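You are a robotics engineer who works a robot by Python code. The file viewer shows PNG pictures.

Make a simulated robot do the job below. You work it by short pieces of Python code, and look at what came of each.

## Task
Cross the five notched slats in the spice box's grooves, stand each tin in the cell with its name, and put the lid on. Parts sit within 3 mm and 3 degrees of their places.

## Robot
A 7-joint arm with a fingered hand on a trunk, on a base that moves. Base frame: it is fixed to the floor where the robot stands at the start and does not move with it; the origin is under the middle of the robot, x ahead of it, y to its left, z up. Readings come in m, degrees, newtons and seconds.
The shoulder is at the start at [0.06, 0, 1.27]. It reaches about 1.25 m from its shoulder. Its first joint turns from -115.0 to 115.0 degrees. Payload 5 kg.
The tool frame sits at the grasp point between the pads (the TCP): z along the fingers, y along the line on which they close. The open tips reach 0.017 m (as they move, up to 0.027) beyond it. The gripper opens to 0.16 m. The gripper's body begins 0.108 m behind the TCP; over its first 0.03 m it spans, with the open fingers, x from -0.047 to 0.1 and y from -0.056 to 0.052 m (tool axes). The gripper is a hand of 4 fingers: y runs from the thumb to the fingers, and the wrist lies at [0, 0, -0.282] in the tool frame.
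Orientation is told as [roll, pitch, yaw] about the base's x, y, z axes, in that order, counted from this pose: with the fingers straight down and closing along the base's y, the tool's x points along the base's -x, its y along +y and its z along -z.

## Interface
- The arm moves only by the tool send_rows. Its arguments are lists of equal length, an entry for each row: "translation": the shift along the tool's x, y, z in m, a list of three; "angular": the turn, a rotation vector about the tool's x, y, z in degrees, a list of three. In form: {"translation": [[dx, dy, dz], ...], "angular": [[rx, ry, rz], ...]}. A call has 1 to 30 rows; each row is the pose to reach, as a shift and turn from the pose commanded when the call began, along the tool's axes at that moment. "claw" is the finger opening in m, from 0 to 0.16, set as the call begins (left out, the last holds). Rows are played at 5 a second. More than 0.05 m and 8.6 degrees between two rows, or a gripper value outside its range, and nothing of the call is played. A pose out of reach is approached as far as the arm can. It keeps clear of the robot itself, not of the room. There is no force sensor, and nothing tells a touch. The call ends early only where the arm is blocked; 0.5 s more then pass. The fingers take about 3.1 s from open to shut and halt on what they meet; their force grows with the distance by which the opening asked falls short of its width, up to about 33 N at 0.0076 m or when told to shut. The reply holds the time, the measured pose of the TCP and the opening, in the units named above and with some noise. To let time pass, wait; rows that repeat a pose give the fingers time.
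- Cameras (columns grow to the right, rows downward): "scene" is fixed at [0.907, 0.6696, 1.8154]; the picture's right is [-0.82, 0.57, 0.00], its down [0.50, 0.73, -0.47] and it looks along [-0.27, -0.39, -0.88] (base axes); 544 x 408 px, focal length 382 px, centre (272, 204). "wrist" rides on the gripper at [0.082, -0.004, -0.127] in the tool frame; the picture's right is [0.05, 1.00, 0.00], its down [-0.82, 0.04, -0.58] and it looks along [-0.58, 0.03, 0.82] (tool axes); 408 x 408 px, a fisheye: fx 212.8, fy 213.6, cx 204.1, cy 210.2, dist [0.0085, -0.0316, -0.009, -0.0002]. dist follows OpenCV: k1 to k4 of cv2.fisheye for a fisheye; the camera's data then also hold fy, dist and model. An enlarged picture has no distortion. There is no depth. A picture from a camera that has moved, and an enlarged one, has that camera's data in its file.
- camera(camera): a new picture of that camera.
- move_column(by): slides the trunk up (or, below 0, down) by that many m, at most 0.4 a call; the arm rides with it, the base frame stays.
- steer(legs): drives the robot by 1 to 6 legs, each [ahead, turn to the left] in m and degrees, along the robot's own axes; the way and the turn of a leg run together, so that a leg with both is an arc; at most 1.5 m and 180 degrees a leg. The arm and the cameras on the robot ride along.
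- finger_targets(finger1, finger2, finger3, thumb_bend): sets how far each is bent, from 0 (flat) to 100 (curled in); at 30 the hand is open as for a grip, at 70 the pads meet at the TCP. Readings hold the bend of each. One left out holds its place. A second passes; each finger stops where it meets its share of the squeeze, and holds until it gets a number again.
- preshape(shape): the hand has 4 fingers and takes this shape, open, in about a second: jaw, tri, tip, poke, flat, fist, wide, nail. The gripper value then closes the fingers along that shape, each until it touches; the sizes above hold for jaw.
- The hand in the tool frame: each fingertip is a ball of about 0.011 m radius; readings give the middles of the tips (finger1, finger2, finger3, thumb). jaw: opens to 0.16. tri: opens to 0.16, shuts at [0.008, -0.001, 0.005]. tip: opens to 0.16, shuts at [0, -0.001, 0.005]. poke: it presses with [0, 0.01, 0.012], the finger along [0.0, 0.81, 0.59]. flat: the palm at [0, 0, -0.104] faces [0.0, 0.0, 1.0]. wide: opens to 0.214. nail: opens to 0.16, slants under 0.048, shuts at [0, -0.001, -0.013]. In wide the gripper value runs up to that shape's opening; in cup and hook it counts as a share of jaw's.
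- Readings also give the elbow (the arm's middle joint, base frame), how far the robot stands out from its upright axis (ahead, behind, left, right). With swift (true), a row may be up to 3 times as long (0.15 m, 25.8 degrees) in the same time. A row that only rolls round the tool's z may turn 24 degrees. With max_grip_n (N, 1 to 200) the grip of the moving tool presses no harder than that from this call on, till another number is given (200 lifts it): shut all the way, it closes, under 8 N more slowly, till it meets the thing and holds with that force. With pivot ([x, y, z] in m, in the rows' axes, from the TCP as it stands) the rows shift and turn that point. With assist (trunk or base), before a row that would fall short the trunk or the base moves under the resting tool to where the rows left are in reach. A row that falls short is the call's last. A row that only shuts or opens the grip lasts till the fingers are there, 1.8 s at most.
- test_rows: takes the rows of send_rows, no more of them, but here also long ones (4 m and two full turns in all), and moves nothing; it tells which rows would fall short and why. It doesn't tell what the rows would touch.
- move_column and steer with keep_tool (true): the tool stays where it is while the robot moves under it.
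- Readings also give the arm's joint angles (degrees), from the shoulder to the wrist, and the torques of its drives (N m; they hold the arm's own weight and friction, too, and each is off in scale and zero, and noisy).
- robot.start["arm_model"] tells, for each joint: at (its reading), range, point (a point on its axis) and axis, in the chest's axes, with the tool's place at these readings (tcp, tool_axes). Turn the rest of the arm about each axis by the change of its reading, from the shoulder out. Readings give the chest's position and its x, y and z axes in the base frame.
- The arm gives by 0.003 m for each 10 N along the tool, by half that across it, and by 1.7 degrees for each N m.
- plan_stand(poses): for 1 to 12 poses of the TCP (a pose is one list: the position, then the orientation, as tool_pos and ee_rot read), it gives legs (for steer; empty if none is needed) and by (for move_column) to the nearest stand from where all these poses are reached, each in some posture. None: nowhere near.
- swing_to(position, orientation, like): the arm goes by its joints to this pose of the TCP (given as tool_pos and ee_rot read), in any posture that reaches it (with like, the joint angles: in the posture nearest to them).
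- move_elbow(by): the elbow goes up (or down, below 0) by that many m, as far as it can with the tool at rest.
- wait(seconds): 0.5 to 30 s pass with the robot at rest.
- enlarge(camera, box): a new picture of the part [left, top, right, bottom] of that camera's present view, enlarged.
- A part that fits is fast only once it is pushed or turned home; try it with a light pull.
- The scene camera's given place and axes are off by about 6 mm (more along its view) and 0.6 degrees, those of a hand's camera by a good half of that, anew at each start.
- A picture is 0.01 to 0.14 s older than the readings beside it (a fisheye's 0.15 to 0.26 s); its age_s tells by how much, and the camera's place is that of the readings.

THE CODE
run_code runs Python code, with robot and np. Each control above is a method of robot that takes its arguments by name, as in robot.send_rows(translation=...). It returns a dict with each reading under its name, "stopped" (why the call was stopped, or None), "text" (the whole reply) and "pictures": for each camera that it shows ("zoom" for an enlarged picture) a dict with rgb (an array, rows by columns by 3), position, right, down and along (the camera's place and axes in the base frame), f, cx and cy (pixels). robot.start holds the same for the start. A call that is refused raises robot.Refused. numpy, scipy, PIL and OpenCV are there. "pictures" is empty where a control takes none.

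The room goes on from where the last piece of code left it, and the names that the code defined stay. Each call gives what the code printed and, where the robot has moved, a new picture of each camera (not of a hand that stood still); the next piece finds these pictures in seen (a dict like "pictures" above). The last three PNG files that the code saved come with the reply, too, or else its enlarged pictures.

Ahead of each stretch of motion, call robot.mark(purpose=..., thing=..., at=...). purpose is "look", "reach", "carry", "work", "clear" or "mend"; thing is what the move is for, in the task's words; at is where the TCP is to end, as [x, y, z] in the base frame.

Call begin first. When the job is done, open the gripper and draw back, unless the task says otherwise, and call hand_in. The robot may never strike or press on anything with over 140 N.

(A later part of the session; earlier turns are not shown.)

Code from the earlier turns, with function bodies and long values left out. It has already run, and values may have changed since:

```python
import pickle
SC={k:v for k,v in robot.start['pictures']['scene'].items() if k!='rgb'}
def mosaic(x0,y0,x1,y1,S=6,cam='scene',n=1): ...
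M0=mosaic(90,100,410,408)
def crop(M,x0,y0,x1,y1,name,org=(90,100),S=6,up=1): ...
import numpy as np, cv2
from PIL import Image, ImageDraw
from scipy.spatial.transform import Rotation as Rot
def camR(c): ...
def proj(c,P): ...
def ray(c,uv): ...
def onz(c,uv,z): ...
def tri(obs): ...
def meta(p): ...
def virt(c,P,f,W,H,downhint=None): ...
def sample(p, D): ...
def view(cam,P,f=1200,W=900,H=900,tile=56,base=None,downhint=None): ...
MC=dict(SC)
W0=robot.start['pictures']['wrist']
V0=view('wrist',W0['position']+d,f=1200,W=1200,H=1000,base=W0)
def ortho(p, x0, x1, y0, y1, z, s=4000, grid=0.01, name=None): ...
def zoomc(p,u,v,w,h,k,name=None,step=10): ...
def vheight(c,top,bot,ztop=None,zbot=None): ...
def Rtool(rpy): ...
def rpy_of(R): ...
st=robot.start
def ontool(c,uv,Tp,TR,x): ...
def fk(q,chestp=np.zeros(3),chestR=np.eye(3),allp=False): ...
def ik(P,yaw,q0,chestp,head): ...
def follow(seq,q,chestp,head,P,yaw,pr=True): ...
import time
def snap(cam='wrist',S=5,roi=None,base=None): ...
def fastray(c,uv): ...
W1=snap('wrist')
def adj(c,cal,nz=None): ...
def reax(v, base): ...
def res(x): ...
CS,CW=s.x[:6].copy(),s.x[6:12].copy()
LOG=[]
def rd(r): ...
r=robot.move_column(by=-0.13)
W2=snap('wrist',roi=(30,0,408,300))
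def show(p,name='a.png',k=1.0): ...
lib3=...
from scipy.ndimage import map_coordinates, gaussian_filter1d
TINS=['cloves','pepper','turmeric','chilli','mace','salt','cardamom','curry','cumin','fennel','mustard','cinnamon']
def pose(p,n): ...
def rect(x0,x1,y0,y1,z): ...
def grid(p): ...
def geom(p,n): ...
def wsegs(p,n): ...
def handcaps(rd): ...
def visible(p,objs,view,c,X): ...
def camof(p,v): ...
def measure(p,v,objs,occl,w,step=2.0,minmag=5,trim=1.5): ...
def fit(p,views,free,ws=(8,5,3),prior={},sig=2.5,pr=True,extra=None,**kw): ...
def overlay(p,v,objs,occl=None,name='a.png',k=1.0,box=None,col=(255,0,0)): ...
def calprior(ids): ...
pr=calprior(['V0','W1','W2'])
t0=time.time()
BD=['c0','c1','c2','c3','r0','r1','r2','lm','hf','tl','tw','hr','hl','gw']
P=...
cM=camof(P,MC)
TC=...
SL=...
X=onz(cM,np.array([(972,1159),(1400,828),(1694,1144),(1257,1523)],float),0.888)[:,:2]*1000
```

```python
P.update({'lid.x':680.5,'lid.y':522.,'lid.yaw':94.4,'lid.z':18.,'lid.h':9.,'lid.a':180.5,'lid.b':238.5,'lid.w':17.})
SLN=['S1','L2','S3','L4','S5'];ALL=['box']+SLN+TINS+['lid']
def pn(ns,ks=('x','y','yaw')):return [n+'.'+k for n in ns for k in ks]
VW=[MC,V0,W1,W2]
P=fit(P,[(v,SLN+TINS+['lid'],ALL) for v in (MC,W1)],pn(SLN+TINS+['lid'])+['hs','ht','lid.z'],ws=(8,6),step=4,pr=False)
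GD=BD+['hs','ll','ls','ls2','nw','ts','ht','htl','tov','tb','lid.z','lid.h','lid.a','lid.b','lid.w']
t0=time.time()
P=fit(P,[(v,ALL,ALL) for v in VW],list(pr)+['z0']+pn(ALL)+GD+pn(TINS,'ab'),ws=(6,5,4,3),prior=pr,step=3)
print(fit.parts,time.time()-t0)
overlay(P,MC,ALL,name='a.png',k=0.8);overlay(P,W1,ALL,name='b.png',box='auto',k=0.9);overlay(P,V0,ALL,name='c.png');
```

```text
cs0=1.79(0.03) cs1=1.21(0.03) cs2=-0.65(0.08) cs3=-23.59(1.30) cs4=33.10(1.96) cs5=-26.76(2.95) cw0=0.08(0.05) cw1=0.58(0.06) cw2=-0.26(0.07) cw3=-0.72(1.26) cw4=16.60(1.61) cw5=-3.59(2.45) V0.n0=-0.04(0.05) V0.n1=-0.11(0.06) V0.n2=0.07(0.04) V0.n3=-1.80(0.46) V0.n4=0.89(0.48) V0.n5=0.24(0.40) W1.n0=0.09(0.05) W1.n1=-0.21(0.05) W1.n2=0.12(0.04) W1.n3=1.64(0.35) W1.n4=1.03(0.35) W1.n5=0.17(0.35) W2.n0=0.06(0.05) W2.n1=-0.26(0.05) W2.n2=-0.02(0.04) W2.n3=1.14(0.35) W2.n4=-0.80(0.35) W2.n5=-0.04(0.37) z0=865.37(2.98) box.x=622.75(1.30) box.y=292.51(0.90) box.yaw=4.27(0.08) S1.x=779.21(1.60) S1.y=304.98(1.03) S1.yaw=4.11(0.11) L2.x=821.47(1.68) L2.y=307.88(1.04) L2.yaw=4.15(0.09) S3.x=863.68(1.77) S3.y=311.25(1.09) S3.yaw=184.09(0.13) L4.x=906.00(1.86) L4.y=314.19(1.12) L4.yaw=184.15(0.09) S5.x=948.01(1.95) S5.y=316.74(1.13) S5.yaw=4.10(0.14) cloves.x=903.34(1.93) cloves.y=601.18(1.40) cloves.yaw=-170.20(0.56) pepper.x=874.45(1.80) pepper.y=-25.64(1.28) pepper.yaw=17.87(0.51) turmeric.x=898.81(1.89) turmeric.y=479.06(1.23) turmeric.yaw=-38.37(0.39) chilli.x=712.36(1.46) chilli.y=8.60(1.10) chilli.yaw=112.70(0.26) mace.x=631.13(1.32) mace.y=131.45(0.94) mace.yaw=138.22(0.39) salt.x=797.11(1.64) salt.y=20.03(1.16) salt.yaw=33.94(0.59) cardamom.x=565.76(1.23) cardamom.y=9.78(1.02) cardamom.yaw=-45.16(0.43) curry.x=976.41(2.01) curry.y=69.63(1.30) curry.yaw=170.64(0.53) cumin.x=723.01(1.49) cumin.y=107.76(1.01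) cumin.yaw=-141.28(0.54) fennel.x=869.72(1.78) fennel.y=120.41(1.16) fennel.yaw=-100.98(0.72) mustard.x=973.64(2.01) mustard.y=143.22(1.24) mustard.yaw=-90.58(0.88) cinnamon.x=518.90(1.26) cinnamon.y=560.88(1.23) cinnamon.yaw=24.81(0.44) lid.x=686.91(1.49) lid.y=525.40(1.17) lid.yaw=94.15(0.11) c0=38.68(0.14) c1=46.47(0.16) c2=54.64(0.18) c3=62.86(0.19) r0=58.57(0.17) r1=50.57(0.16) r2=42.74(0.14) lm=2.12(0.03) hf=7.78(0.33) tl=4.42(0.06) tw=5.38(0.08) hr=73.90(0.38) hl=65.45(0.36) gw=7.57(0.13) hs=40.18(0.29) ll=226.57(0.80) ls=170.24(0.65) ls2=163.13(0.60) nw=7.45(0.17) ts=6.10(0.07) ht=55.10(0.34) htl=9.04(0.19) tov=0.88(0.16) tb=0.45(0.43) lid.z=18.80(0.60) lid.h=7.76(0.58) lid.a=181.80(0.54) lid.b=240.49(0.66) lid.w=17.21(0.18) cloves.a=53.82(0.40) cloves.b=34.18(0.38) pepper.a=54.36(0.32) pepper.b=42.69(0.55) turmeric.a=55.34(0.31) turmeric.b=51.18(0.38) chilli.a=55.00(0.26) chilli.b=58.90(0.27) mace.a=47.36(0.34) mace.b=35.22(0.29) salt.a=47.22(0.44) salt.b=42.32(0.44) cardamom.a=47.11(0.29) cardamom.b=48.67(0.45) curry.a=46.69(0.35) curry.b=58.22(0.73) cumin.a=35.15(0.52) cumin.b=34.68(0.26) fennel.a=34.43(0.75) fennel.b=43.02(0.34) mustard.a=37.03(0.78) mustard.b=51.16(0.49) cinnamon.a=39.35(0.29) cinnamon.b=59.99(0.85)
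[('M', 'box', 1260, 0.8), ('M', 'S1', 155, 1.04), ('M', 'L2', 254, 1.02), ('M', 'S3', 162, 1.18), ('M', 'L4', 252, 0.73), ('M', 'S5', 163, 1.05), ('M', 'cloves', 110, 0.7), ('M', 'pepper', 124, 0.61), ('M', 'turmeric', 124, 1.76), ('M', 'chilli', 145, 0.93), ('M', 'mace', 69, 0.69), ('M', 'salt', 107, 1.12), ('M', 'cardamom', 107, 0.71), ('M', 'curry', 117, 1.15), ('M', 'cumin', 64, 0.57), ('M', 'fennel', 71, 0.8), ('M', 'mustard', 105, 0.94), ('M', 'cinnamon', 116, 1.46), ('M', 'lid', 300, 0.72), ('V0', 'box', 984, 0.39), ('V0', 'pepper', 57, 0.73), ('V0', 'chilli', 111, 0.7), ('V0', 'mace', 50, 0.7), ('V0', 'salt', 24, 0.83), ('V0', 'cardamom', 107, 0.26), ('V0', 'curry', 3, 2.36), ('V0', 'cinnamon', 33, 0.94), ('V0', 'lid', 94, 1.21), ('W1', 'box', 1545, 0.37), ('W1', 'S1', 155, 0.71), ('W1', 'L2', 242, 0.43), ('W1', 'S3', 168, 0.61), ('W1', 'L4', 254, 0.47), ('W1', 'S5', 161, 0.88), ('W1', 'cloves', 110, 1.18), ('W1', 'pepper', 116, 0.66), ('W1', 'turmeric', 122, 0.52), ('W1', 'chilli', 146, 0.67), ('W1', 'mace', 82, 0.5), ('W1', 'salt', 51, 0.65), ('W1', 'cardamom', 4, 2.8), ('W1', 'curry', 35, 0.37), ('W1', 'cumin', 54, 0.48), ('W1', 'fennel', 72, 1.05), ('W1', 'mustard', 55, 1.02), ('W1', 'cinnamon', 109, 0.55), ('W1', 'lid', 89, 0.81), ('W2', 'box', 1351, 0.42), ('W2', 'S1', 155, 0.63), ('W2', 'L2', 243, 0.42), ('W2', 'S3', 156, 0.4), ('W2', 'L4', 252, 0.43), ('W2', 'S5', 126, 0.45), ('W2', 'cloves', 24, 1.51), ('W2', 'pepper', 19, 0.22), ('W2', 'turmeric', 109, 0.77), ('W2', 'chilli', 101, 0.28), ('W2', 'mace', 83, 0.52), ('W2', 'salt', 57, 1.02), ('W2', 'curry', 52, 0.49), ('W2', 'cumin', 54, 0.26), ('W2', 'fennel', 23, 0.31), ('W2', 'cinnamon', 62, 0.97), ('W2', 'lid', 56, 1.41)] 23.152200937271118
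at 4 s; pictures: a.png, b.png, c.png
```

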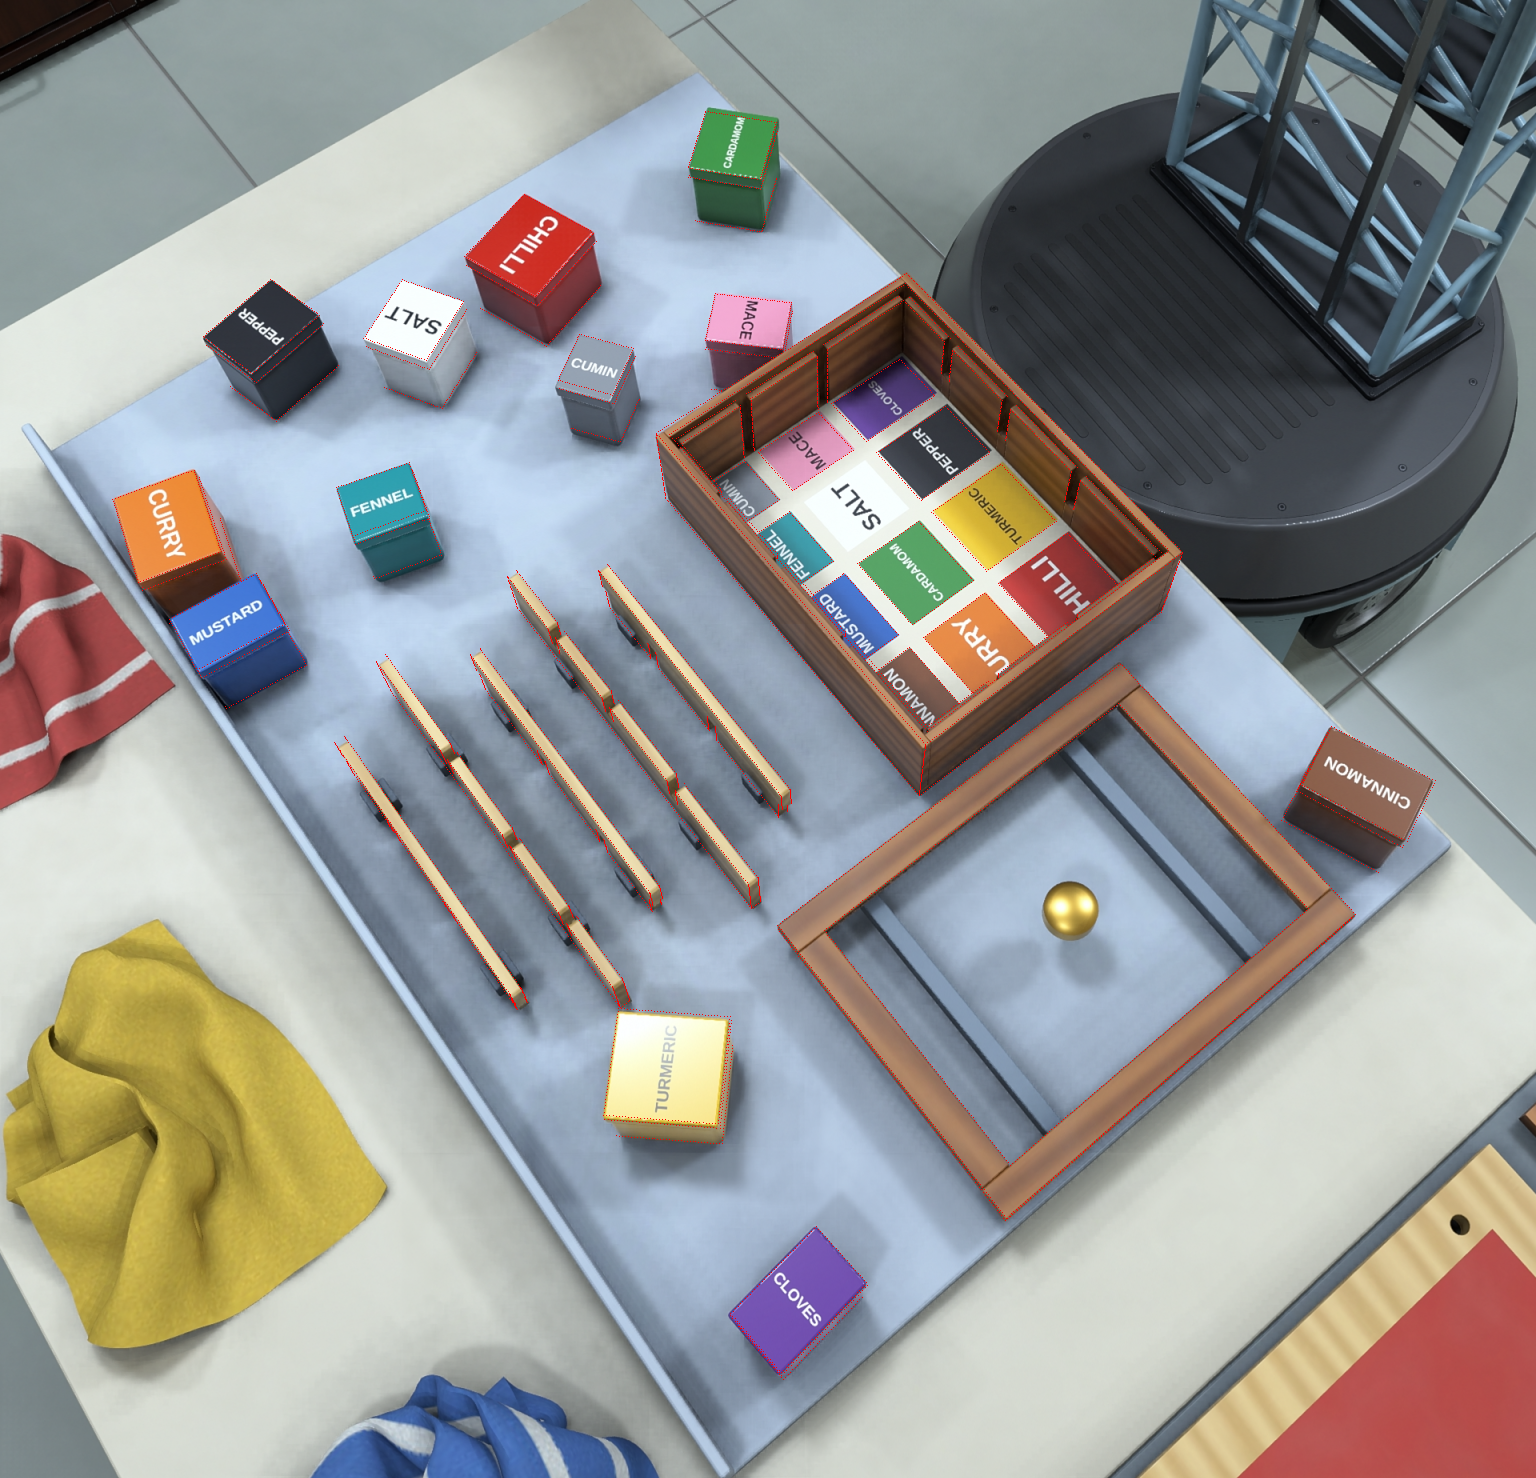

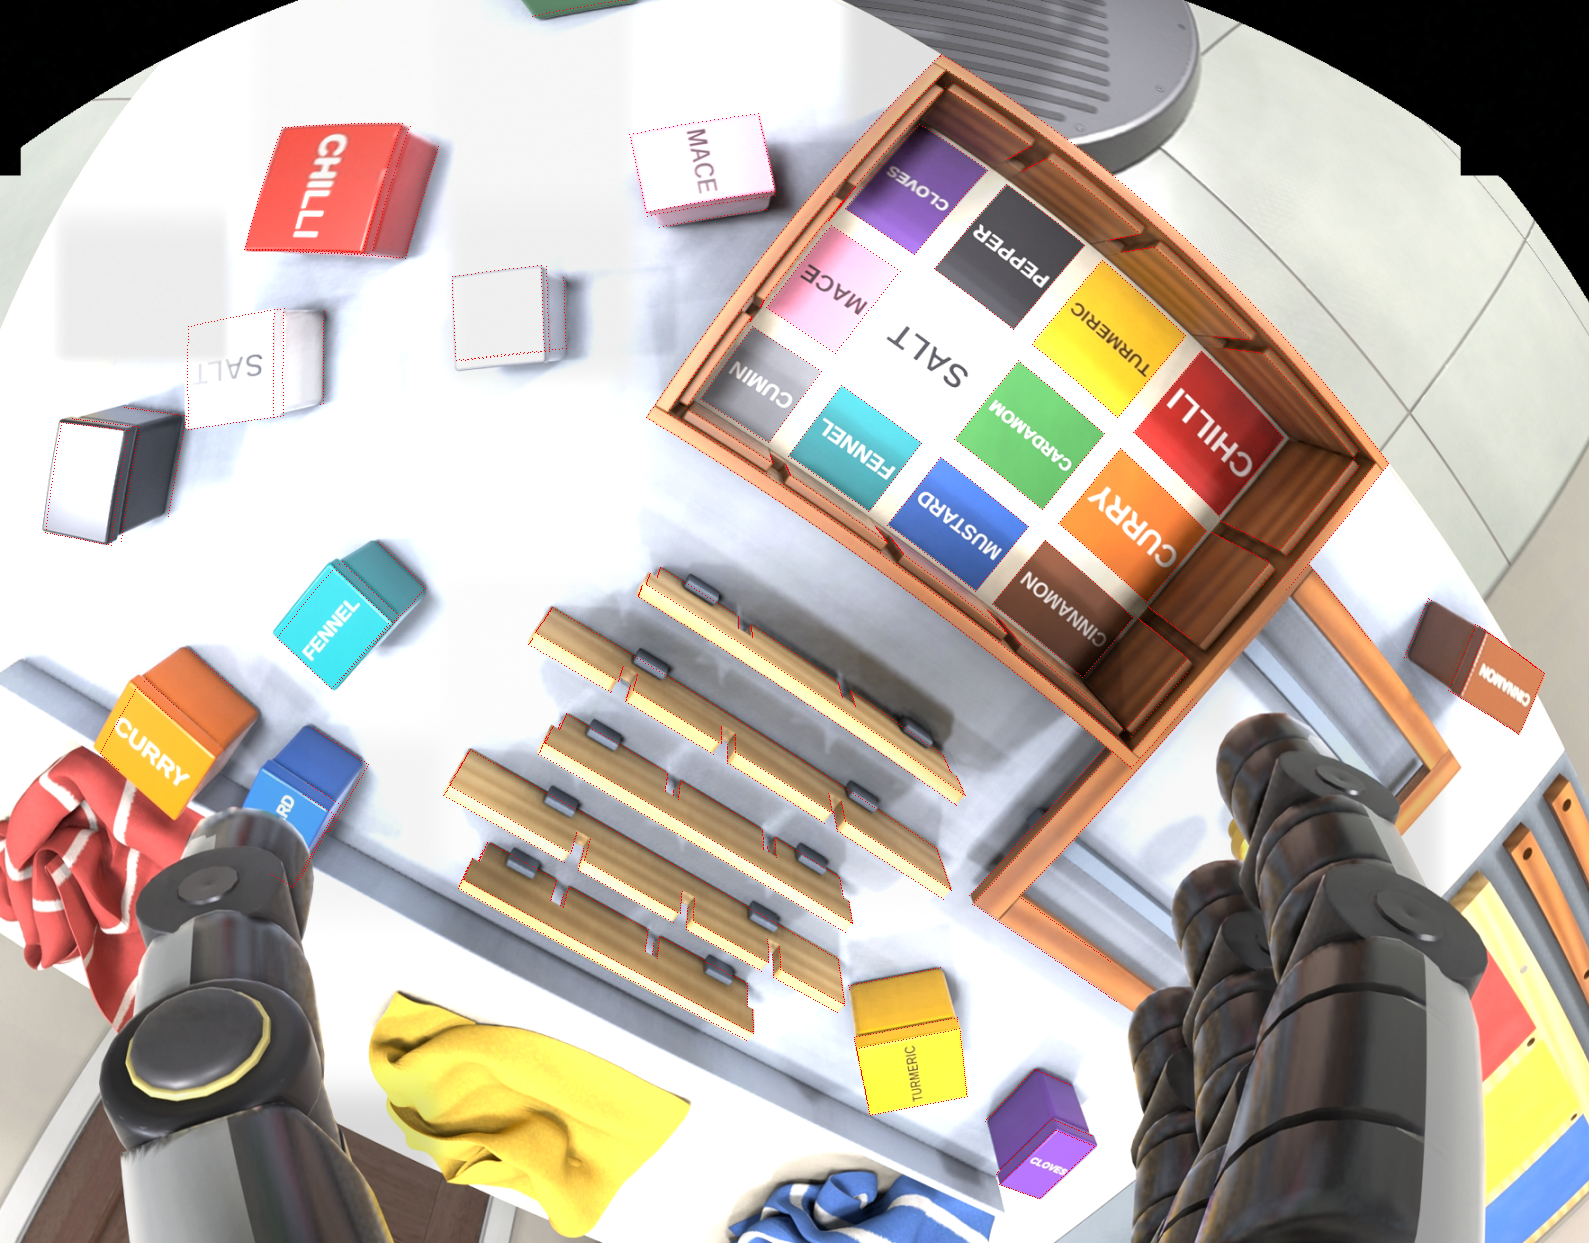

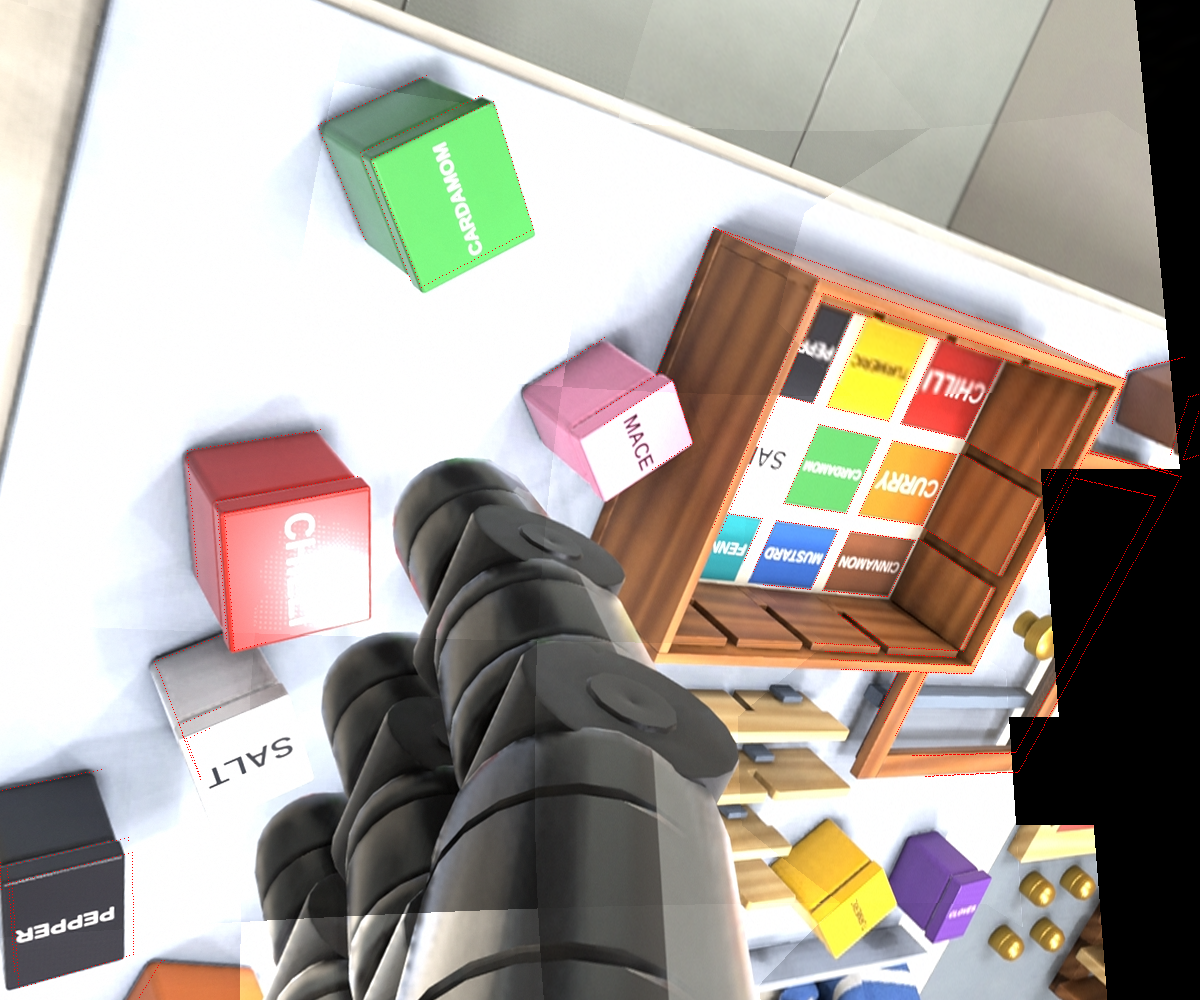

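```python
_camof0=camof
def camof(p,v):
    c=_camof0(p,v)
    if v['cam']=='scene':
        f=c['f'];c['f']=f*(1+p.get('sf',0)/1000);c['fy']=f*(1+(p.get('sf',0)+p.get('sa',0))/1000)
        c['cx']=c['cx']+p.get('scx',0)*f/381.8;c['cy']=c['cy']+p.get('scy',0)*f/381.8
    return c
free=list(pr)+['z0']+pn(ALL)+GD+pn(TINS,'ab')
Q=fit(P,[(v,ALL,ALL) for v in VW],free+['sf','sa','scx','scy'],ws=(5,4,3),prior=pr,step=3,pr=False)
print({k:(round(Q[k],2),round(fit.sd[k],2)) for k in ['sf','sa','scx','scy','z0','box.x','box.y']+list(pr)[:12]})
print([x for x in fit.parts if x[1] in('box','L2','lid','turmeric')])
a=robot.enlarge(camera='scene',box=[290,250,380,318])['pictures']['zoom'];b=robot.enlarge(camera='scene',box=[320,280,410,348])['pictures']['zoom']
print(meta(a),meta(b))
sx,sy=a['cx']-b['cx'],a['cy']-b['cy']
A_=cv2.cvtColor(a['rgb'],cv2.COLOR_RGB2GRAY).astype(np.float32)[180:,180:];B_=cv2.cvtColor(b['rgb'],cv2.COLOR_RGB2GRAY).astype(np.float32)[:228,:364]
print(sx,sy,cv2.phaseCorrelate(A_,B_,cv2.createHanningWindow(A_.shape[::-1],cv2.CV_32F)))
```

```text
{'sf': (0.54, np.float64(5.14)), 'sa': (-2.03, np.float64(1.23)), 'scx': (6.22, np.float64(0.48)), 'scy': (-7.05, np.float64(0.9)), 'z0': (861.0, np.float64(3.06)), 'box.x': (623.85, np.float64(1.34)), 'box.y': (300.25, np.float64(0.92)), 'cs0': (2.25, np.float64(0.04)), 'cs1': (1.35, np.float64(0.03)), 'cs2': (-1.35, np.float64(0.09)), 'cs3': (-5.97, np.float64(2.03)), 'cs4': (29.95, np.float64(2.68)), 'cs5': (-32.61, np.float64(5.81)), 'cw0': (0.23, np.float64(0.05)), 'cw1': (1.17, np.float64(0.07)), 'cw2': (-0.91, np.float64(0.08)), 'cw3': (3.23, np.float64(1.28)), 'cw4': (22.32, np.float64(1.69)), 'cw5': (3.86, np.float64(2.51))}
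[('M', 'box', 1337, 0.64), ('M', 'L2', 248, 0.9), ('M', 'turmeric', 134, 1.5), ('M', 'lid', 300, 0.52), ('V0', 'box', 757, 0.46), ('V0', 'lid', 39, 1.35), ('W1', 'box', 1523, 0.46), ('W1', 'L2', 243, 0.25), ('W1', 'turmeric', 121, 0.49), ('W1', 'lid', 74, 0.45), ('W2', 'box', 1335, 0.45), ('W2', 'L2', 242, 0.33), ('W2', 'turmeric', 109, 0.53), ('W2', 'lid', 26, 0.54)]
{'position': array([0.907 , 0.6696, 1.8154]), 'right': array([-0.8248,  0.5654,  0.    ]), 'down': array([ 0.4987,  0.7276, -0.4711]), 'along': array([-0.2663, -0.3886, -0.8821]), 'f': 2290.7, 'cx': -106.0, 'cy': -276.0, 'age_s': 0.026} {'position': array([0.907 , 0.6696, 1.8154]), 'right': array([-0.8248,  0.5654,  0.    ]), 'down': array([ 0.4987,  0.7276, -0.4711]), 'along': array([-0.2663, -0.3886, -0.8821]), 'f': 2290.7, 'cx': -286.0, 'cy': -456.0, 'age_s': 0.026}
180.0 180.0 ((0.41737285926444656, -0.04763773846532615), 0.7950555022345649)
at 4 s; pictures: 239_zoom.png, 240_zoom.png
```

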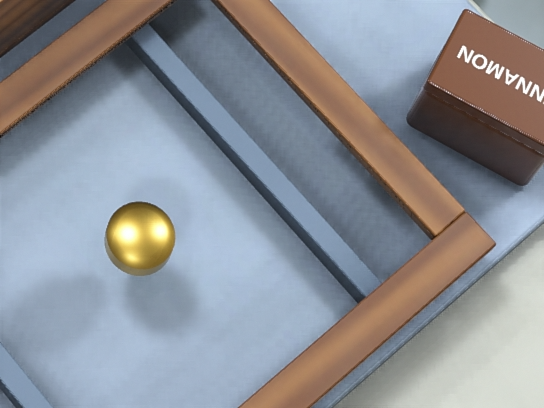

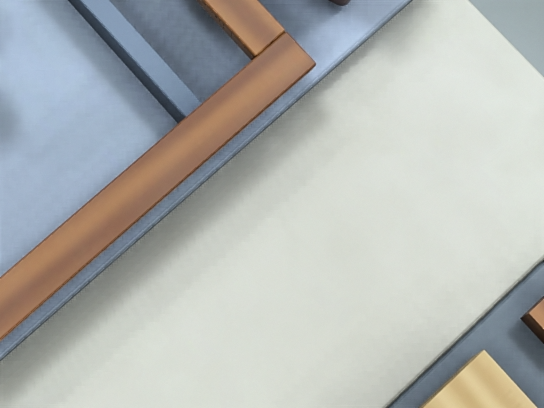

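```python
Pb=dict(P)
for v in VW:
    ks=['cs%d'%i for i in range(6)] if v['cam']=='scene' else [v['id']+'.n%d'%i for i in range(6)]
    Q=fit(P,[(v,['box'],ALL)],ks+['c0','c1','c2','r0','r1','r2','lm','hf','tl','tw','hr','hl','gw'],ws=(5,4,3,3,3),step=3)
    print(fit.parts)
```

```text
cs0=1.91(0.06) cs1=1.30(0.06) cs2=-0.68(0.06) cs3=-25.11(1.06) cs4=35.31(1.16) cs5=-26.66(5.28) c0=38.71(0.41) c1=46.53(0.40) c2=54.65(0.44) r0=58.36(0.43) r1=50.88(0.38) r2=42.83(0.30) lm=2.10(0.10) hf=7.81(1.08) tl=4.43(0.21) tw=5.35(0.21) hr=73.61(1.07) hl=65.20(1.03) gw=7.56(0.36)
[('M', 'box', 1266, 0.82)]
V0.n0=0.62(0.17) V0.n1=-0.13(0.12) V0.n2=0.14(0.07) V0.n3=0.06(1.29) V0.n4=6.74(3.36) V0.n5=-14.48(4.67) c0=39.56(7.55) c1=45.80(7.59) c2=54.42(0.64) r0=57.24(0.58) r1=49.63(0.50) r2=41.94(0.42) lm=2.26(0.11) hf=6.15(0.89) tl=4.53(0.24) tw=5.37(0.27) hr=70.90(1.12) hl=62.58(1.15) gw=7.43(0.38)
[('V0', 'box', 933, 0.29)]
W1.n0=-0.14(0.12) W1.n1=-0.38(0.13) W1.n2=0.14(0.04) W1.n3=1.07(0.56) W1.n4=1.90(0.58) W1.n5=9.69(9.20) c0=38.81(0.19) c1=46.64(0.22) c2=54.72(0.29) r0=58.82(0.22) r1=50.70(0.23) r2=42.88(0.20) lm=2.12(0.05) hf=15.29(9.12) tl=4.37(0.11) tw=5.36(0.14) hr=82.19(9.12) hl=73.28(9.10) gw=7.45(0.23)
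[('W1', 'box', 1517, 0.29)]
W2.n0=-0.01(0.09) W2.n1=-0.56(0.10) W2.n2=-0.03(0.03) W2.n3=0.67(0.25) W2.n4=-1.05(0.28) W2.n5=30.87(6.44) c0=38.75(0.17) c1=46.68(0.20) c2=54.87(0.25) r0=58.90(0.20) r1=50.76(0.22) r2=42.83(0.18) lm=2.09(0.04) hf=36.55(6.29) tl=4.50(0.08) tw=5.43(0.11) hr=103.23(6.35) hl=94.67(6.26) gw=7.60(0.18)
[('W2', 'box', 1299, 0.25)]
at 4 s; pictures: none, as the robot has not moved
```

```python
def resplot(p,v,objs,occl,w=4,name='a.png',k=1.6,gain=8):
    m=measure(p,v,objs,occl,w,step=3);c=camof(p,v);L=[]
    for n,e in m.items():
        S=wsegs(p,n);X=S[e['si'],0]+(S[e['si'],1]-S[e['si'],0])*e['tt'][:,None];u=proj(c,X);L.append(np.hstack([u,e['uv']-u]))
    L=np.concatenate(L);x0,y0=np.maximum(L[:,:2].min(0)-30,0).astype(int);x1,y1=(L[:,:2].max(0)+30).astype(int)
    I=Image.fromarray(cv2.resize(v['rgb'][y0:y1,x0:x1],None,fx=k,fy=k,interpolation=cv2.INTER_CUBIC));d=ImageDraw.Draw(I)
    for u,vv,a,b in L:
        x,y=(u-x0)*k,(vv-y0)*k;d.line([x,y,x+a*gain,y+b*gain],fill=(255,0,0));d.point([x,y],fill=(0,255,255))
    I.save(name)
resplot(P,MC,['box'],ALL,k=1.8)
```

```text
at 4 s; pictures: a.png
```

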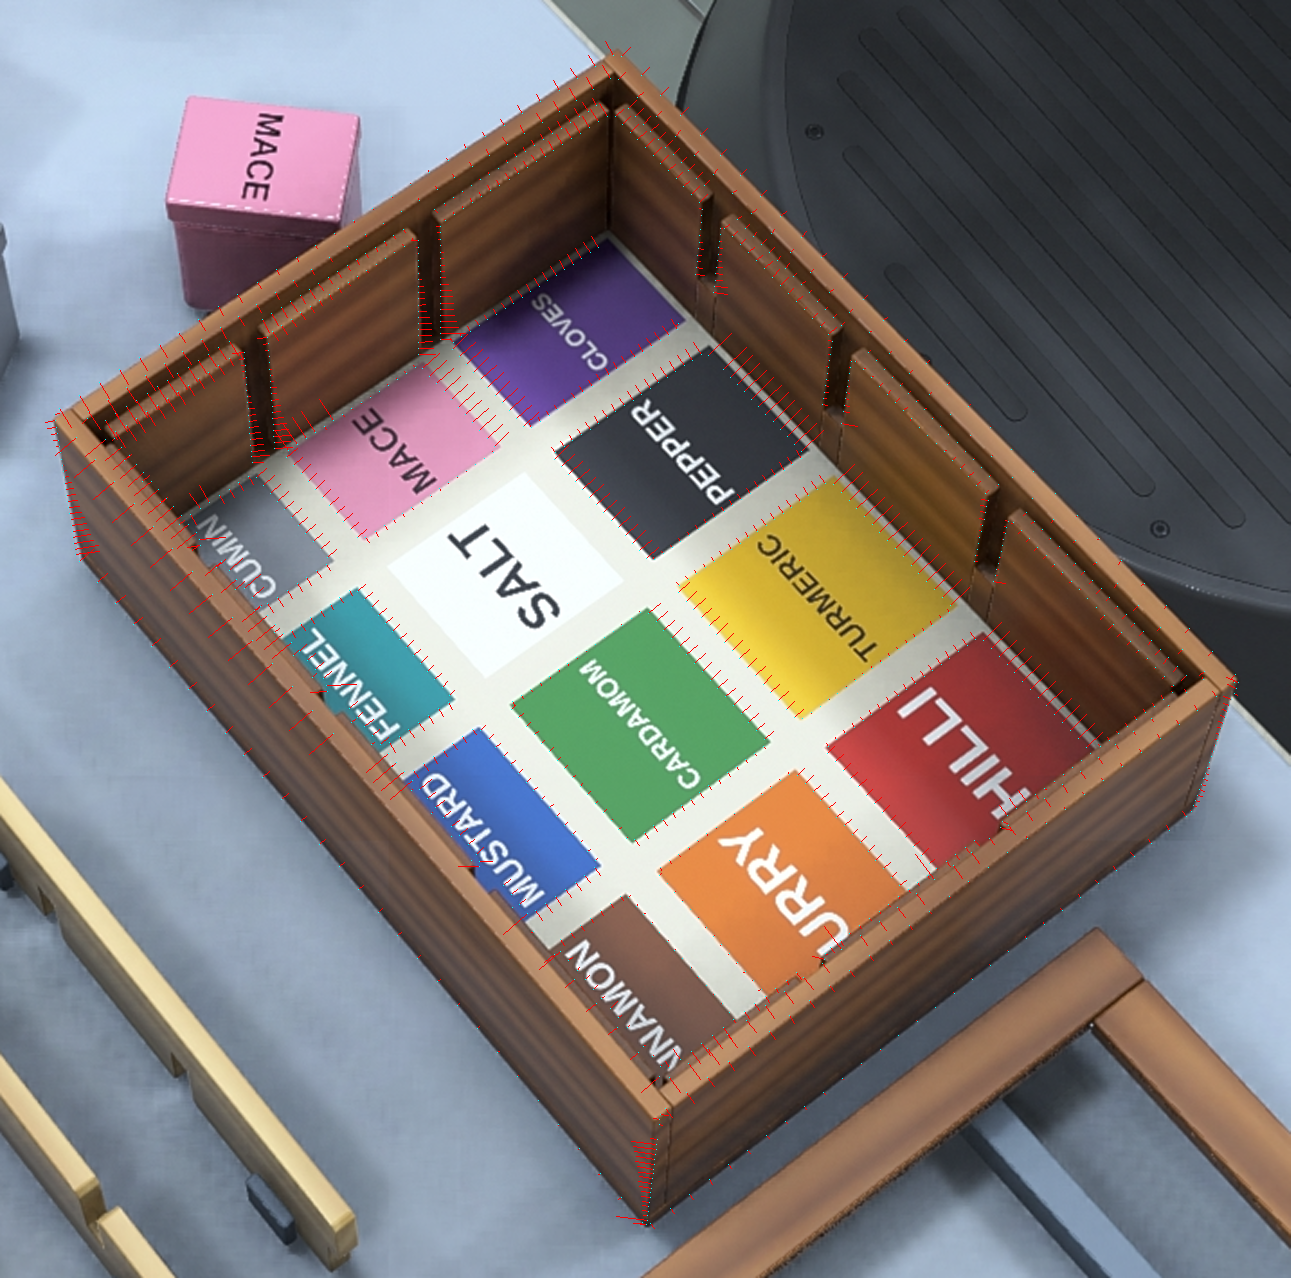

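```python
def gray(p):return cv2.cvtColor(p['rgb'],cv2.COLOR_RGB2GRAY).astype(np.float32)
def cmp(a,b):
    k=a['f']/b['f'];M=np.array([[k,0,a['cx']-k*b['cx']+0.5*k-0.5],[0,k,a['cy']-k*b['cy']+0.5*k-0.5]])
    ga=gray(a);gb=cv2.warpAffine(gray(b),M,ga.shape[::-1],flags=cv2.INTER_CUBIC);m=cv2.warpAffine(np.ones(b['rgb'].shape[:2],np.uint8),M,ga.shape[::-1]);m=cv2.erode(m,np.ones((15,15),np.uint8))
    gb=gb*(ga[m>0].mean()/gb[m>0].mean())
    pts=cv2.goodFeaturesToTrack(ga,200,0.02,10,mask=m)
    q,s_,e=cv2.calcOpticalFlowPyrLK(ga.astype(np.uint8),np.clip(gb,0,255).astype(np.uint8),pts,None,winSize=(15,15),maxLevel=1)
    pts=pts[:,0];d=q[:,0]-pts;A=np.c_[np.ones(len(pts)),(pts-pts.mean(0))/100];ok=np.ones(len(pts),bool)
    for i in range(3):
        co=np.linalg.lstsq(A[ok],d[ok],rcond=None)[0];e=np.linalg.norm(A@co-d,axis=1);ok=e<np.median(e)*2.5
    return co.T.round(2).tolist(),round(float(np.median(e)),2)
def en(cam,box):return robot.enlarge(camera=cam,box=box)['pictures']['zoom']
a=en('scene',[260,200,350,268])
for bx in ([260,200,350,268],[270,200,360,268],[280,200,370,268],[230,200,320,268],[260,180,350,248],[260,215,350,283],[250,190,370,280],[220,170,380,290]):
    b=en('scene',bx);print(bx,b['f'],b['cx'],b['cy'],cmp(a,b))
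show(a)
```

```text
[260, 200, 350, 268] 2290.7 74.0 24.0 ([[-0.0, 0.0, -0.0], [0.0, 0.0, 0.0]], 0.01)
[270, 200, 360, 268] 2290.7 14.0 24.0 ([[-0.0, 0.0, -0.0], [-0.0, -0.0, -0.0]], 0.02)
[280, 200, 370, 268] 2290.7 -46.0 24.0 ([[0.0, 0.0, 0.0], [-0.0, 0.0, -0.01]], 0.02)
[230, 200, 320, 268] 2290.7 254.0 24.0 ([[0.0, -0.0, 0.0], [-0.0, 0.0, -0.0]], 0.02)
[260, 180, 350, 248] 2290.7 74.0 144.0 ([[0.0, -0.0, -0.0], [-0.0, 0.0, -0.0]], 0.02)
[260, 215, 350, 283] 2290.7 74.0 -66.0 ([[0.01, 0.0, 0.01], [0.0, 0.0, 0.0]], 0.02)
[250, 190, 370, 280] 1730.8 99.7 63.5 ([[0.05, -0.0, -0.01], [-0.06, 0.0, 0.0]], 0.07)
[220, 170, 380, 290] 1298.1 176.8 115.6 ([[-0.0, 0.01, -0.0], [-0.01, -0.0, 0.01]], 0.15)
at 4 s; pictures: a.png
```

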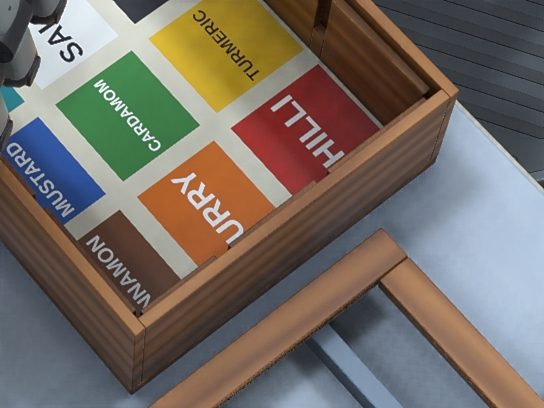

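```python
x0,y0=(260-90)*6,(200-100)*6
sub=dict(MC);sub['rgb']=M0[y0:y0+408,x0:x0+544];sub['cx']=MC['cx']-x0;sub['cy']=MC['cy']-y0
print(cmp(a,sub),SC['f'],MC['f'])
for ch in range(3):
    v=dict(MC);v.pop('_f');v['rgb']=np.repeat(M0[...,ch:ch+1],3,2)
    Q=fit(P,[(v,['box'],ALL)],['cs%d'%i for i in range(6)],ws=(5,4,3,3,3),step=3);print(fit.parts)
zoomc(MC,1100,650,300,260,4,'a.png');
```

```text
([[0.01, 0.02, 0.01], [0.02, 0.03, -0.02]], 0.18) 381.8 2290.8
cs0=1.79(0.05) cs1=1.21(0.05) cs2=-0.65(0.06) cs3=-23.59(0.98) cs4=33.10(1.02) cs5=-26.76(0.67)
[('M', 'box', 1215, 0.75)]
cs0=1.79(0.05) cs1=1.21(0.05) cs2=-0.65(0.06) cs3=-23.59(0.95) cs4=33.10(0.97) cs5=-26.76(0.66)
[('M', 'box', 1261, 0.8)]
cs0=1.79(0.05) cs1=1.21(0.05) cs2=-0.65(0.06) cs3=-23.59(0.98) cs4=33.10(1.00) cs5=-26.76(0.67)
[('M', 'box', 1249, 0.8)]
at 4 s; pictures: a.png
```

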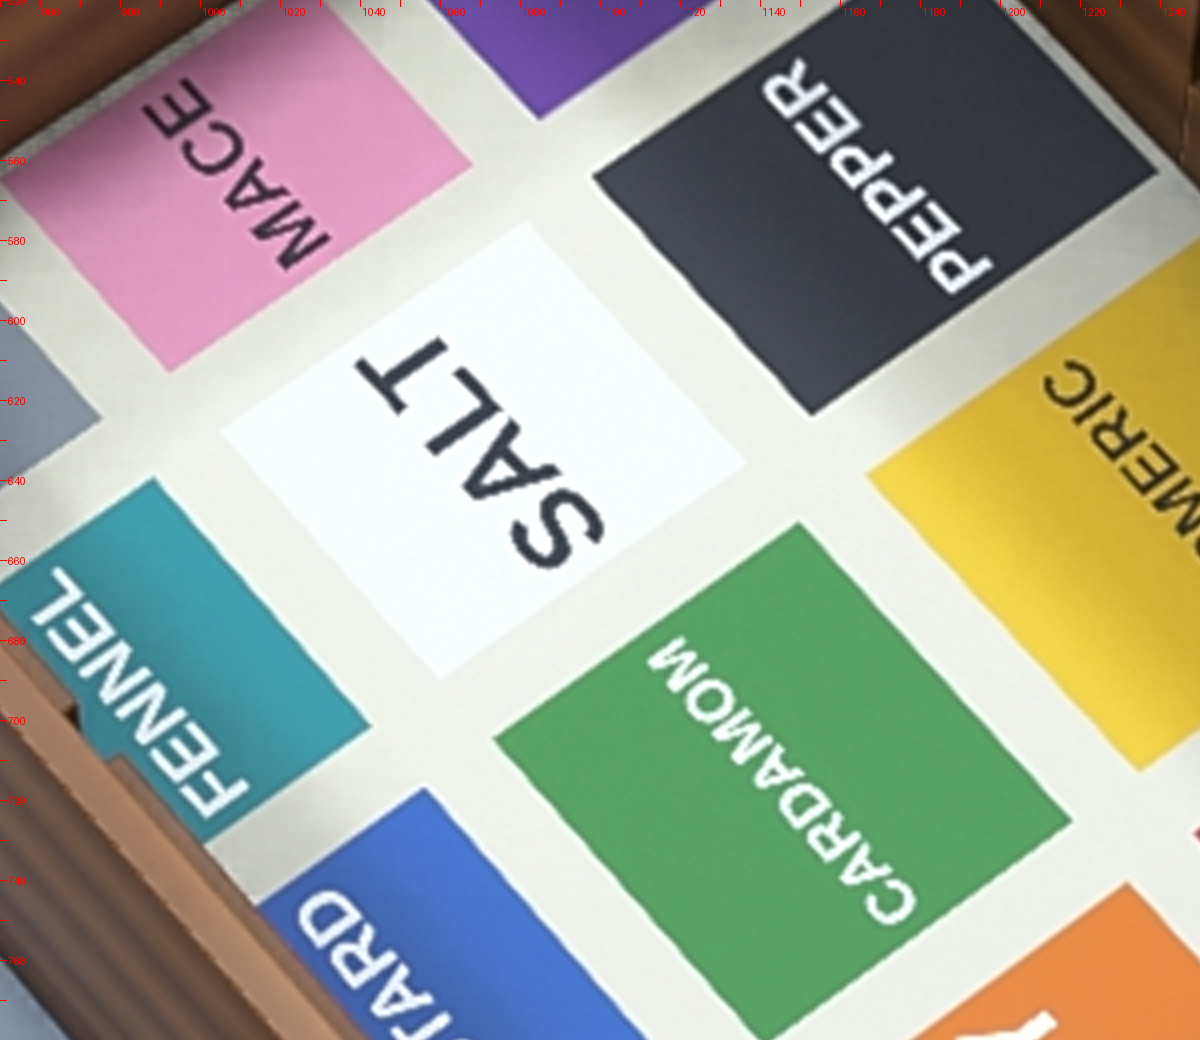

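```python
lib4=r'''
def fit(p,views,free,ws=(8,5,3),prior={},sig=2.0,pr=True,extra=None,**kw):
    p=dict(p)
    for k in free:p.setdefault(k,0.0)
    for k in prior:p.setdefault(k,0.0)
    for w in ws:
        M=[measure(p,v,o,oc,w,**kw) for v,o,oc in views]
        Wt=np.concatenate([e['w'] for m in M for e in m.values()]);N=len(Wt)
        def res(x,parts=False):
            q=dict(p);q.update(zip(free,x));r=[];G={}
            for (v,o,oc),m in zip(views,M):
                c=camof(q,v)
                for n,e in m.items():
                    if n not in G:G[n]=wsegs(q,n)
                    S=G[n];X=S[e['si'],0]+(S[e['si'],1]-S[e['si'],0])*e['tt'][:,None]
                    d=((proj(c,X)-e['uv'])*e['nr']).sum(1)
                    r.append((v['id'],n,len(d),round(float(np.median(abs(d))),2)) if parts else d)
            if parts:return r
            r.append(np.array([(q[k]-m)/s for k,(m,s) in prior.items()]));r.append(np.array([(q[k]-p[k])/30 for k in free]))
            if extra:r.append(np.array(extra(q)))
            return np.concatenate(r)
        x=np.array([p[k] for k in free],float);r0=res(x)
        J=np.stack([(res(x+np.eye(len(x))[i]*1e-4)-r0)/1e-4 for i in range(len(x))],1)
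        for it in range(3):
            dx=np.zeros(len(x))
            for j in range(6):
                s0=max(0.6,w/5)*(2 if it==0 else 1);d=(r0+J@dx)[:N];wt=np.r_[Wt/sig/np.sqrt(1+(d/s0)**2),np.ones(len(r0)-N)]
                Jw=J*wt[:,None];Hh=Jw.T@Jw;dx=-np.linalg.solve(Hh,Jw.T@(r0*wt))
            x=x+dx;r0=res(x)
        p.update(zip(free,map(float,x)))
    sd=np.sqrt(np.diag(np.linalg.inv(Hh)));fit.sd=dict(zip(free,map(float,sd)));fit.parts=res(x,True);fit.M=M
    if pr:print(' '.join('%s=%.2f(%.2f)'%(k,p[k],s) for k,s in zip(free,sd)))
    return p
'''
exec(lib4);open('lib.py','a').write(lib4)
camof=_camof0
t0=time.time()
P=fit(Pb,[(v,ALL,ALL) for v in VW],free,ws=(6,6,5,4,3),prior=pr,step=3)
print(fit.parts,time.time()-t0)
```

```text
cs0=0.53(0.04) cs1=0.03(0.09) cs2=-0.07(0.15) cs3=-2.43(2.86) cs4=3.79(2.72) cs5=-4.99(3.69) cw0=-0.25(0.05) cw1=0.25(0.11) cw2=-0.28(0.14) cw3=-3.33(1.90) cw4=0.21(2.30) cw5=0.02(3.04) V0.n0=0.06(0.05) V0.n1=0.02(0.05) V0.n2=-0.04(0.05) V0.n3=-0.13(0.49) V0.n4=-0.11(0.49) V0.n5=0.12(0.36) W1.n0=-0.07(0.05) W1.n1=0.03(0.05) W1.n2=0.11(0.05) W1.n3=0.18(0.36) W1.n4=1.34(0.35) W1.n5=-0.55(0.33) W2.n0=0.04(0.05) W2.n1=-0.09(0.05) W2.n2=-0.04(0.05) W2.n3=-0.07(0.35) W2.n4=-1.25(0.35) W2.n5=0.43(0.38) z0=855.18(3.56) box.x=616.71(1.79) box.y=282.39(1.83) box.yaw=4.10(0.17) S1.x=771.53(2.18) S1.y=293.38(2.23) S1.yaw=4.02(0.18) L2.x=813.49(2.29) L2.y=296.46(2.34) L2.yaw=4.09(0.17) S3.x=855.50(2.40) S3.y=299.56(2.46) S3.yaw=184.08(0.18) L4.x=897.45(2.51) L4.y=302.46(2.57) L4.yaw=184.08(0.17) S5.x=939.45(2.62) S5.y=305.46(2.69) S5.yaw=4.09(0.18) cloves.x=894.50(2.67) cloves.y=587.38(2.81) cloves.yaw=-170.15(0.38) pepper.x=866.29(2.58) pepper.y=-37.01(2.54) pepper.yaw=16.73(0.35) turmeric.x=890.66(2.56) turmeric.y=466.17(2.66) turmeric.yaw=-38.41(0.29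) chilli.x=704.81(2.15) chilli.y=0.50(2.10) chilli.yaw=112.55(0.26) mace.x=624.57(1.85) mace.y=122.58(1.84) mace.yaw=137.86(0.31) salt.x=789.28(2.34) salt.y=10.07(2.31) salt.yaw=33.51(0.37) cardamom.x=559.76(1.81) cardamom.y=3.45(1.76) cardamom.yaw=-45.38(0.33) curry.x=967.28(2.77) curry.y=55.07(2.76) curry.yaw=170.50(0.29) cumin.x=715.39(2.09) cumin.y=98.41(2.08) cumin.yaw=-141.75(0.43) fennel.x=861.18(2.45) fennel.y=109.91(2.45) fennel.yaw=-101.05(0.35) mustard.x=964.68(2.72) mustard.y=129.11(2.73) mustard.yaw=-90.36(0.47) cinnamon.x=514.79(1.79) cinnamon.y=548.11(1.88) cinnamon.yaw=24.52(0.33) lid.x=680.44(2.09) lid.y=513.02(2.19) lid.yaw=94.13(0.18) c0=38.19(0.14) c1=46.06(0.16) c2=54.13(0.19) c3=62.19(0.20) r0=58.14(0.19) r1=50.09(0.17) r2=42.29(0.14) lm=2.05(0.02) hf=7.87(0.18) tl=4.47(0.04) tw=5.30(0.05) hr=73.69(0.28) hl=65.27(0.26) gw=7.49(0.09) hs=41.75(0.17) ll=225.53(0.68) ls=169.61(0.54) ls2=161.12(0.54) nw=7.23(0.12) ts=6.11(0.05) ht=55.83(0.23) htl=8.92(0.11) tov=1.02(0.09) tb=-0.09(0.23) lid.z=20.30(0.37) lid.h=7.25(0.35) lid.a=182.03(0.56) lid.b=237.95(0.71) lid.w=17.59(0.10) cloves.a=54.75(0.31) cloves.b=34.68(0.23) pepper.a=54.75(0.27) pepper.b=42.63(0.28) turmeric.a=55.29(0.23) turmeric.b=50.89(0.24) chilli.a=54.06(0.23) chilli.b=58.58(0.23) mace.a=47.33(0.22) mace.b=35.09(0.20) salt.a=47.20(0.27) salt.b=42.87(0.25) cardamom.a=46.82(0.23) cardamom.b=50.86(0.25) curry.a=47.39(0.23) curry.b=59.15(0.27) cumin.a=34.29(0.39) cumin.b=34.98(0.20) fennel.a=38.69(0.21) fennel.b=42.97(0.24) mustard.a=38.89(0.31) mustard.b=50.85(0.36) cinnamon.a=38.88(0.21) cinnamon.b=59.50(0.33)
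[('M', 'box', 1360, 0.17), ('M', 'S1', 158, 0.23), ('M', 'L2', 251, 0.26), ('M', 'S3', 163, 0.27), ('M', 'L4', 253, 0.34), ('M', 'S5', 200, 0.13), ('M', 'cloves', 104, 0.43), ('M', 'pepper', 125, 0.45), ('M', 'turmeric', 124, 0.62), ('M', 'chilli', 144, 0.63), ('M', 'mace', 73, 0.28), ('M', 'salt', 112, 0.28), ('M', 'cardamom', 114, 0.32), ('M', 'curry', 106, 0.22), ('M', 'cumin', 64, 0.34), ('M', 'fennel', 103, 0.78), ('M', 'mustard', 113, 0.61), ('M', 'cinnamon', 118, 0.46), ('M', 'lid', 300, 0.37), ('V0', 'box', 1058, 0.36), ('V0', 'S1', 17, 0.28), ('V0', 'cloves', 47, 0.37), ('V0', 'pepper', 69, 0.53), ('V0', 'chilli', 137, 0.55), ('V0', 'mace', 79, 0.32), ('V0', 'salt', 78, 0.62), ('V0', 'cardamom', 121, 0.22), ('V0', 'curry', 21, 0.24), ('V0', 'cinnamon', 30, 0.98), ('V0', 'lid', 122, 0.35), ('W1', 'box', 1584, 0.28), ('W1', 'S1', 159, 0.19), ('W1', 'L2', 241, 0.18), ('W1', 'S3', 166, 0.25), ('W1', 'L4', 238, 0.21), ('W1', 'S5', 160, 0.17), ('W1', 'cloves', 114, 0.42), ('W1', 'pepper', 124, 1.01), ('W1', 'turmeric', 122, 0.2), ('W1', 'chilli', 144, 0.58), ('W1', 'mace', 83, 0.44), ('W1', 'salt', 58, 0.61), ('W1', 'cardamom', 10, 2.0), ('W1', 'curry', 116, 0.28), ('W1', 'cumin', 53, 0.2), ('W1', 'fennel', 102, 0.48), ('W1', 'mustard', 76, 0.67), ('W1', 'cinnamon', 109, 0.2), ('W1', 'lid', 154, 0.28), ('W2', 'box', 1424, 0.28), ('W2', 'S1', 157, 0.22), ('W2', 'L2', 238, 0.15), ('W2', 'S3', 164, 0.19), ('W2', 'L4', 251, 0.2), ('W2', 'S5', 122, 0.26), ('W2', 'cloves', 57, 0.14), ('W2', 'pepper', 19, 2.1), ('W2', 'turmeric', 109, 0.17), ('W2', 'chilli', 108, 1.15), ('W2', 'mace', 83, 0.27), ('W2', 'salt', 61, 0.67), ('W2', 'curry', 118, 0.31), ('W2', 'cumin', 54, 0.19), ('W2', 'fennel', 86, 0.28), ('W2', 'cinnamon', 60, 0.43), ('W2', 'lid', 100, 0.17)] 22.77311682701111
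at 4 s; pictures: none, as the robot has not moved
```

```python
lib5=r'''
def path(wp,n=None,vmax=0.04,wmax=8.0,rnd=0.03,nmin=3):
    """wp: list of [x,y,z,roll,pitch,yaw] (m, deg; yaw unwrapped), from the commanded pose on; corners are rounded"""
    W=np.array([CMD]+[list(w) for w in wp],float);sc=np.r_[np.ones(3)/vmax,np.ones(3)/wmax]
    def dist(d):return np.maximum(np.linalg.norm(d[...,:3],axis=-1)/vmax,np.linalg.norm(d[...,3:],axis=-1)/wmax)
    pts=[W[0]]
    for i in range(1,len(W)-1):
        a,b,c=W[i-1],W[i],W[i+1];la=np.linalg.norm((b-a)[:3])+1e-9;lc=np.linalg.norm((c-b)[:3])+1e-9
        r_=rnd[i-1] if np.ndim(rnd) else rnd
        s=b+(a-b)*min(0.5,r_/la);e=b+(c-b)*min(0.5,r_/lc)
        for t in np.linspace(0,1,12):pts.append((1-t)**2*s+2*t*(1-t)*b+t*t*e)
    pts.append(W[-1]);pts=np.array(pts);L=np.r_[0,np.cumsum(dist(np.diff(pts,axis=0))+1e-9)]
    def prof(n):
        k=min(3.0,n/2);t=np.arange(n)+0.5;v=np.minimum(1,np.minimum(t,n-t)/k);return np.cumsum(v)/v.sum()
    m=max(nmin,n or 0)
    while np.diff(np.r_[0,prof(m)]).max()*L[-1]>1.0:m+=1
    s=prof(m)*L[-1];return np.stack([np.interp(s,L,pts[:,k]) for k in range(6)],1)
def rows(Q):
    R=Rtool(CMD[3:]);T=[(R.T@(q[:3]-CMD[:3])).round(5).tolist() for q in Q];A=[]
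    prev=np.zeros(3)
    for q in Q:
        v=Rot.from_matrix(R.T@Rtool(q[3:])).as_rotvec();a=np.linalg.norm(v)
        if a>1e-6:
            alt=v*(1-2*np.pi/a)
            if np.linalg.norm(alt-prev)<np.linalg.norm(v-prev):v=alt
        prev=v;A.append(np.degrees(v).round(3).tolist())
    return T,A
def play(Q,quiet=False,**kw):
    global CMD,r
    Q=np.array(Q,float);T,A=rows(Q);r=robot.send_rows(translation=T,angular=A,**kw);LOG.append(rd(r));CMD=Q[-1].copy()
    e=np.r_[(np.array(r['tool_pos'])-CMD[:3])*1000,(np.array(r['ee_rot'])-CMD[3:]+180)%360-180]
    print('rows',len(Q),'t',r['clock'],'stopped',r['stopped'],'cmd',CMD.round(4).tolist(),'err',e.round(1).tolist(),'gap',r['finger_gap'])
    if not quiet or r['stopped']:print('  tips',r['fingertips'],'bend',r['bend'],'\n  q',r['joint angles'],'tau',r['joint torques'],'trunk',r['trunk travel left (down, up)'])
    if r['stopped']:print(r['text']);raise RuntimeError('stopped')
    return r
def go(wp,n=None,vmax=0.04,wmax=8.0,rnd=0.03,**kw): return play(path(wp,n,vmax,wmax,rnd),**kw)
def test(wp,**kw):
    T,A=rows(path(wp,**kw));print(robot.test_rows(translation=T,angular=A)['text'])
VN=[2]
def wsnap(roi=(30,0,408,320),S=5):
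    v=snap('wrist',S=S,roi=roi);VN[0]+=1;v['id']='W%d'%VN[0];v['rd']=rd(r);v['cmd']=CMD.copy();pickle.dump(v,open('im/%s.pkl'%v['id'],'wb'));globals()[v['id']]=v;return v
def ssnap(X,half=(42,32)):
    u=proj(camof(P,dict(SC,cam='scene')),np.array(X));v=snap('scene',S=6,roi=(u[0]-half[0],u[1]-half[1],u[0]+half[0],u[1]+half[1]));v['id']='M%d'%VN[0];v['rd']=rd(r);globals()[v['id']]=v;return v
'''
exec(lib5);open('lib.py','a').write(lib5)
CMD=np.array([0.7400,0.2340,1.0225,0,0,34.75])
wp=[[0.8135,0.2965,0.975,0,0,94.1],[0.8135,0.2965,0.937,0,0,94.1]]
test(wp,n=14)
go(wp,n=14,claw=0.02)
```

```text
every row is in reach
fingertips at the last pose, as now bent (base frame): [[0.726, 0.26, 0.931], [0.723, 0.29, 0.931], [0.721, 0.32, 0.931], [0.905, 0.303, 0.932]]
rows 14 t 7.6 stopped None cmd [0.8135, 0.2965, 0.937, 0.0, 0.0, 94.1] err [-0.1, 0.9, 0.0, -0.2, 0.0, 0.2] gap 0.0186
  tips [[0.0302, 0.0175, 0.0058], [0.0006, 0.0181, 0.0076], [-0.0299, 0.018, 0.0067], [-0.0006, -0.0203, 0.0027]] bend [66.0, 66.0, 66.0, 65.0] 
  q [41.8, 40.3, 35.9, 101.7, -30.8, 47.9, -140.5] tau [-0.61, -36.52, 7.4, -11.14, 0.05, -0.32, -0.02] trunk [-0.495, 0.495]
at 8 s; pictures: scene, wrist
```

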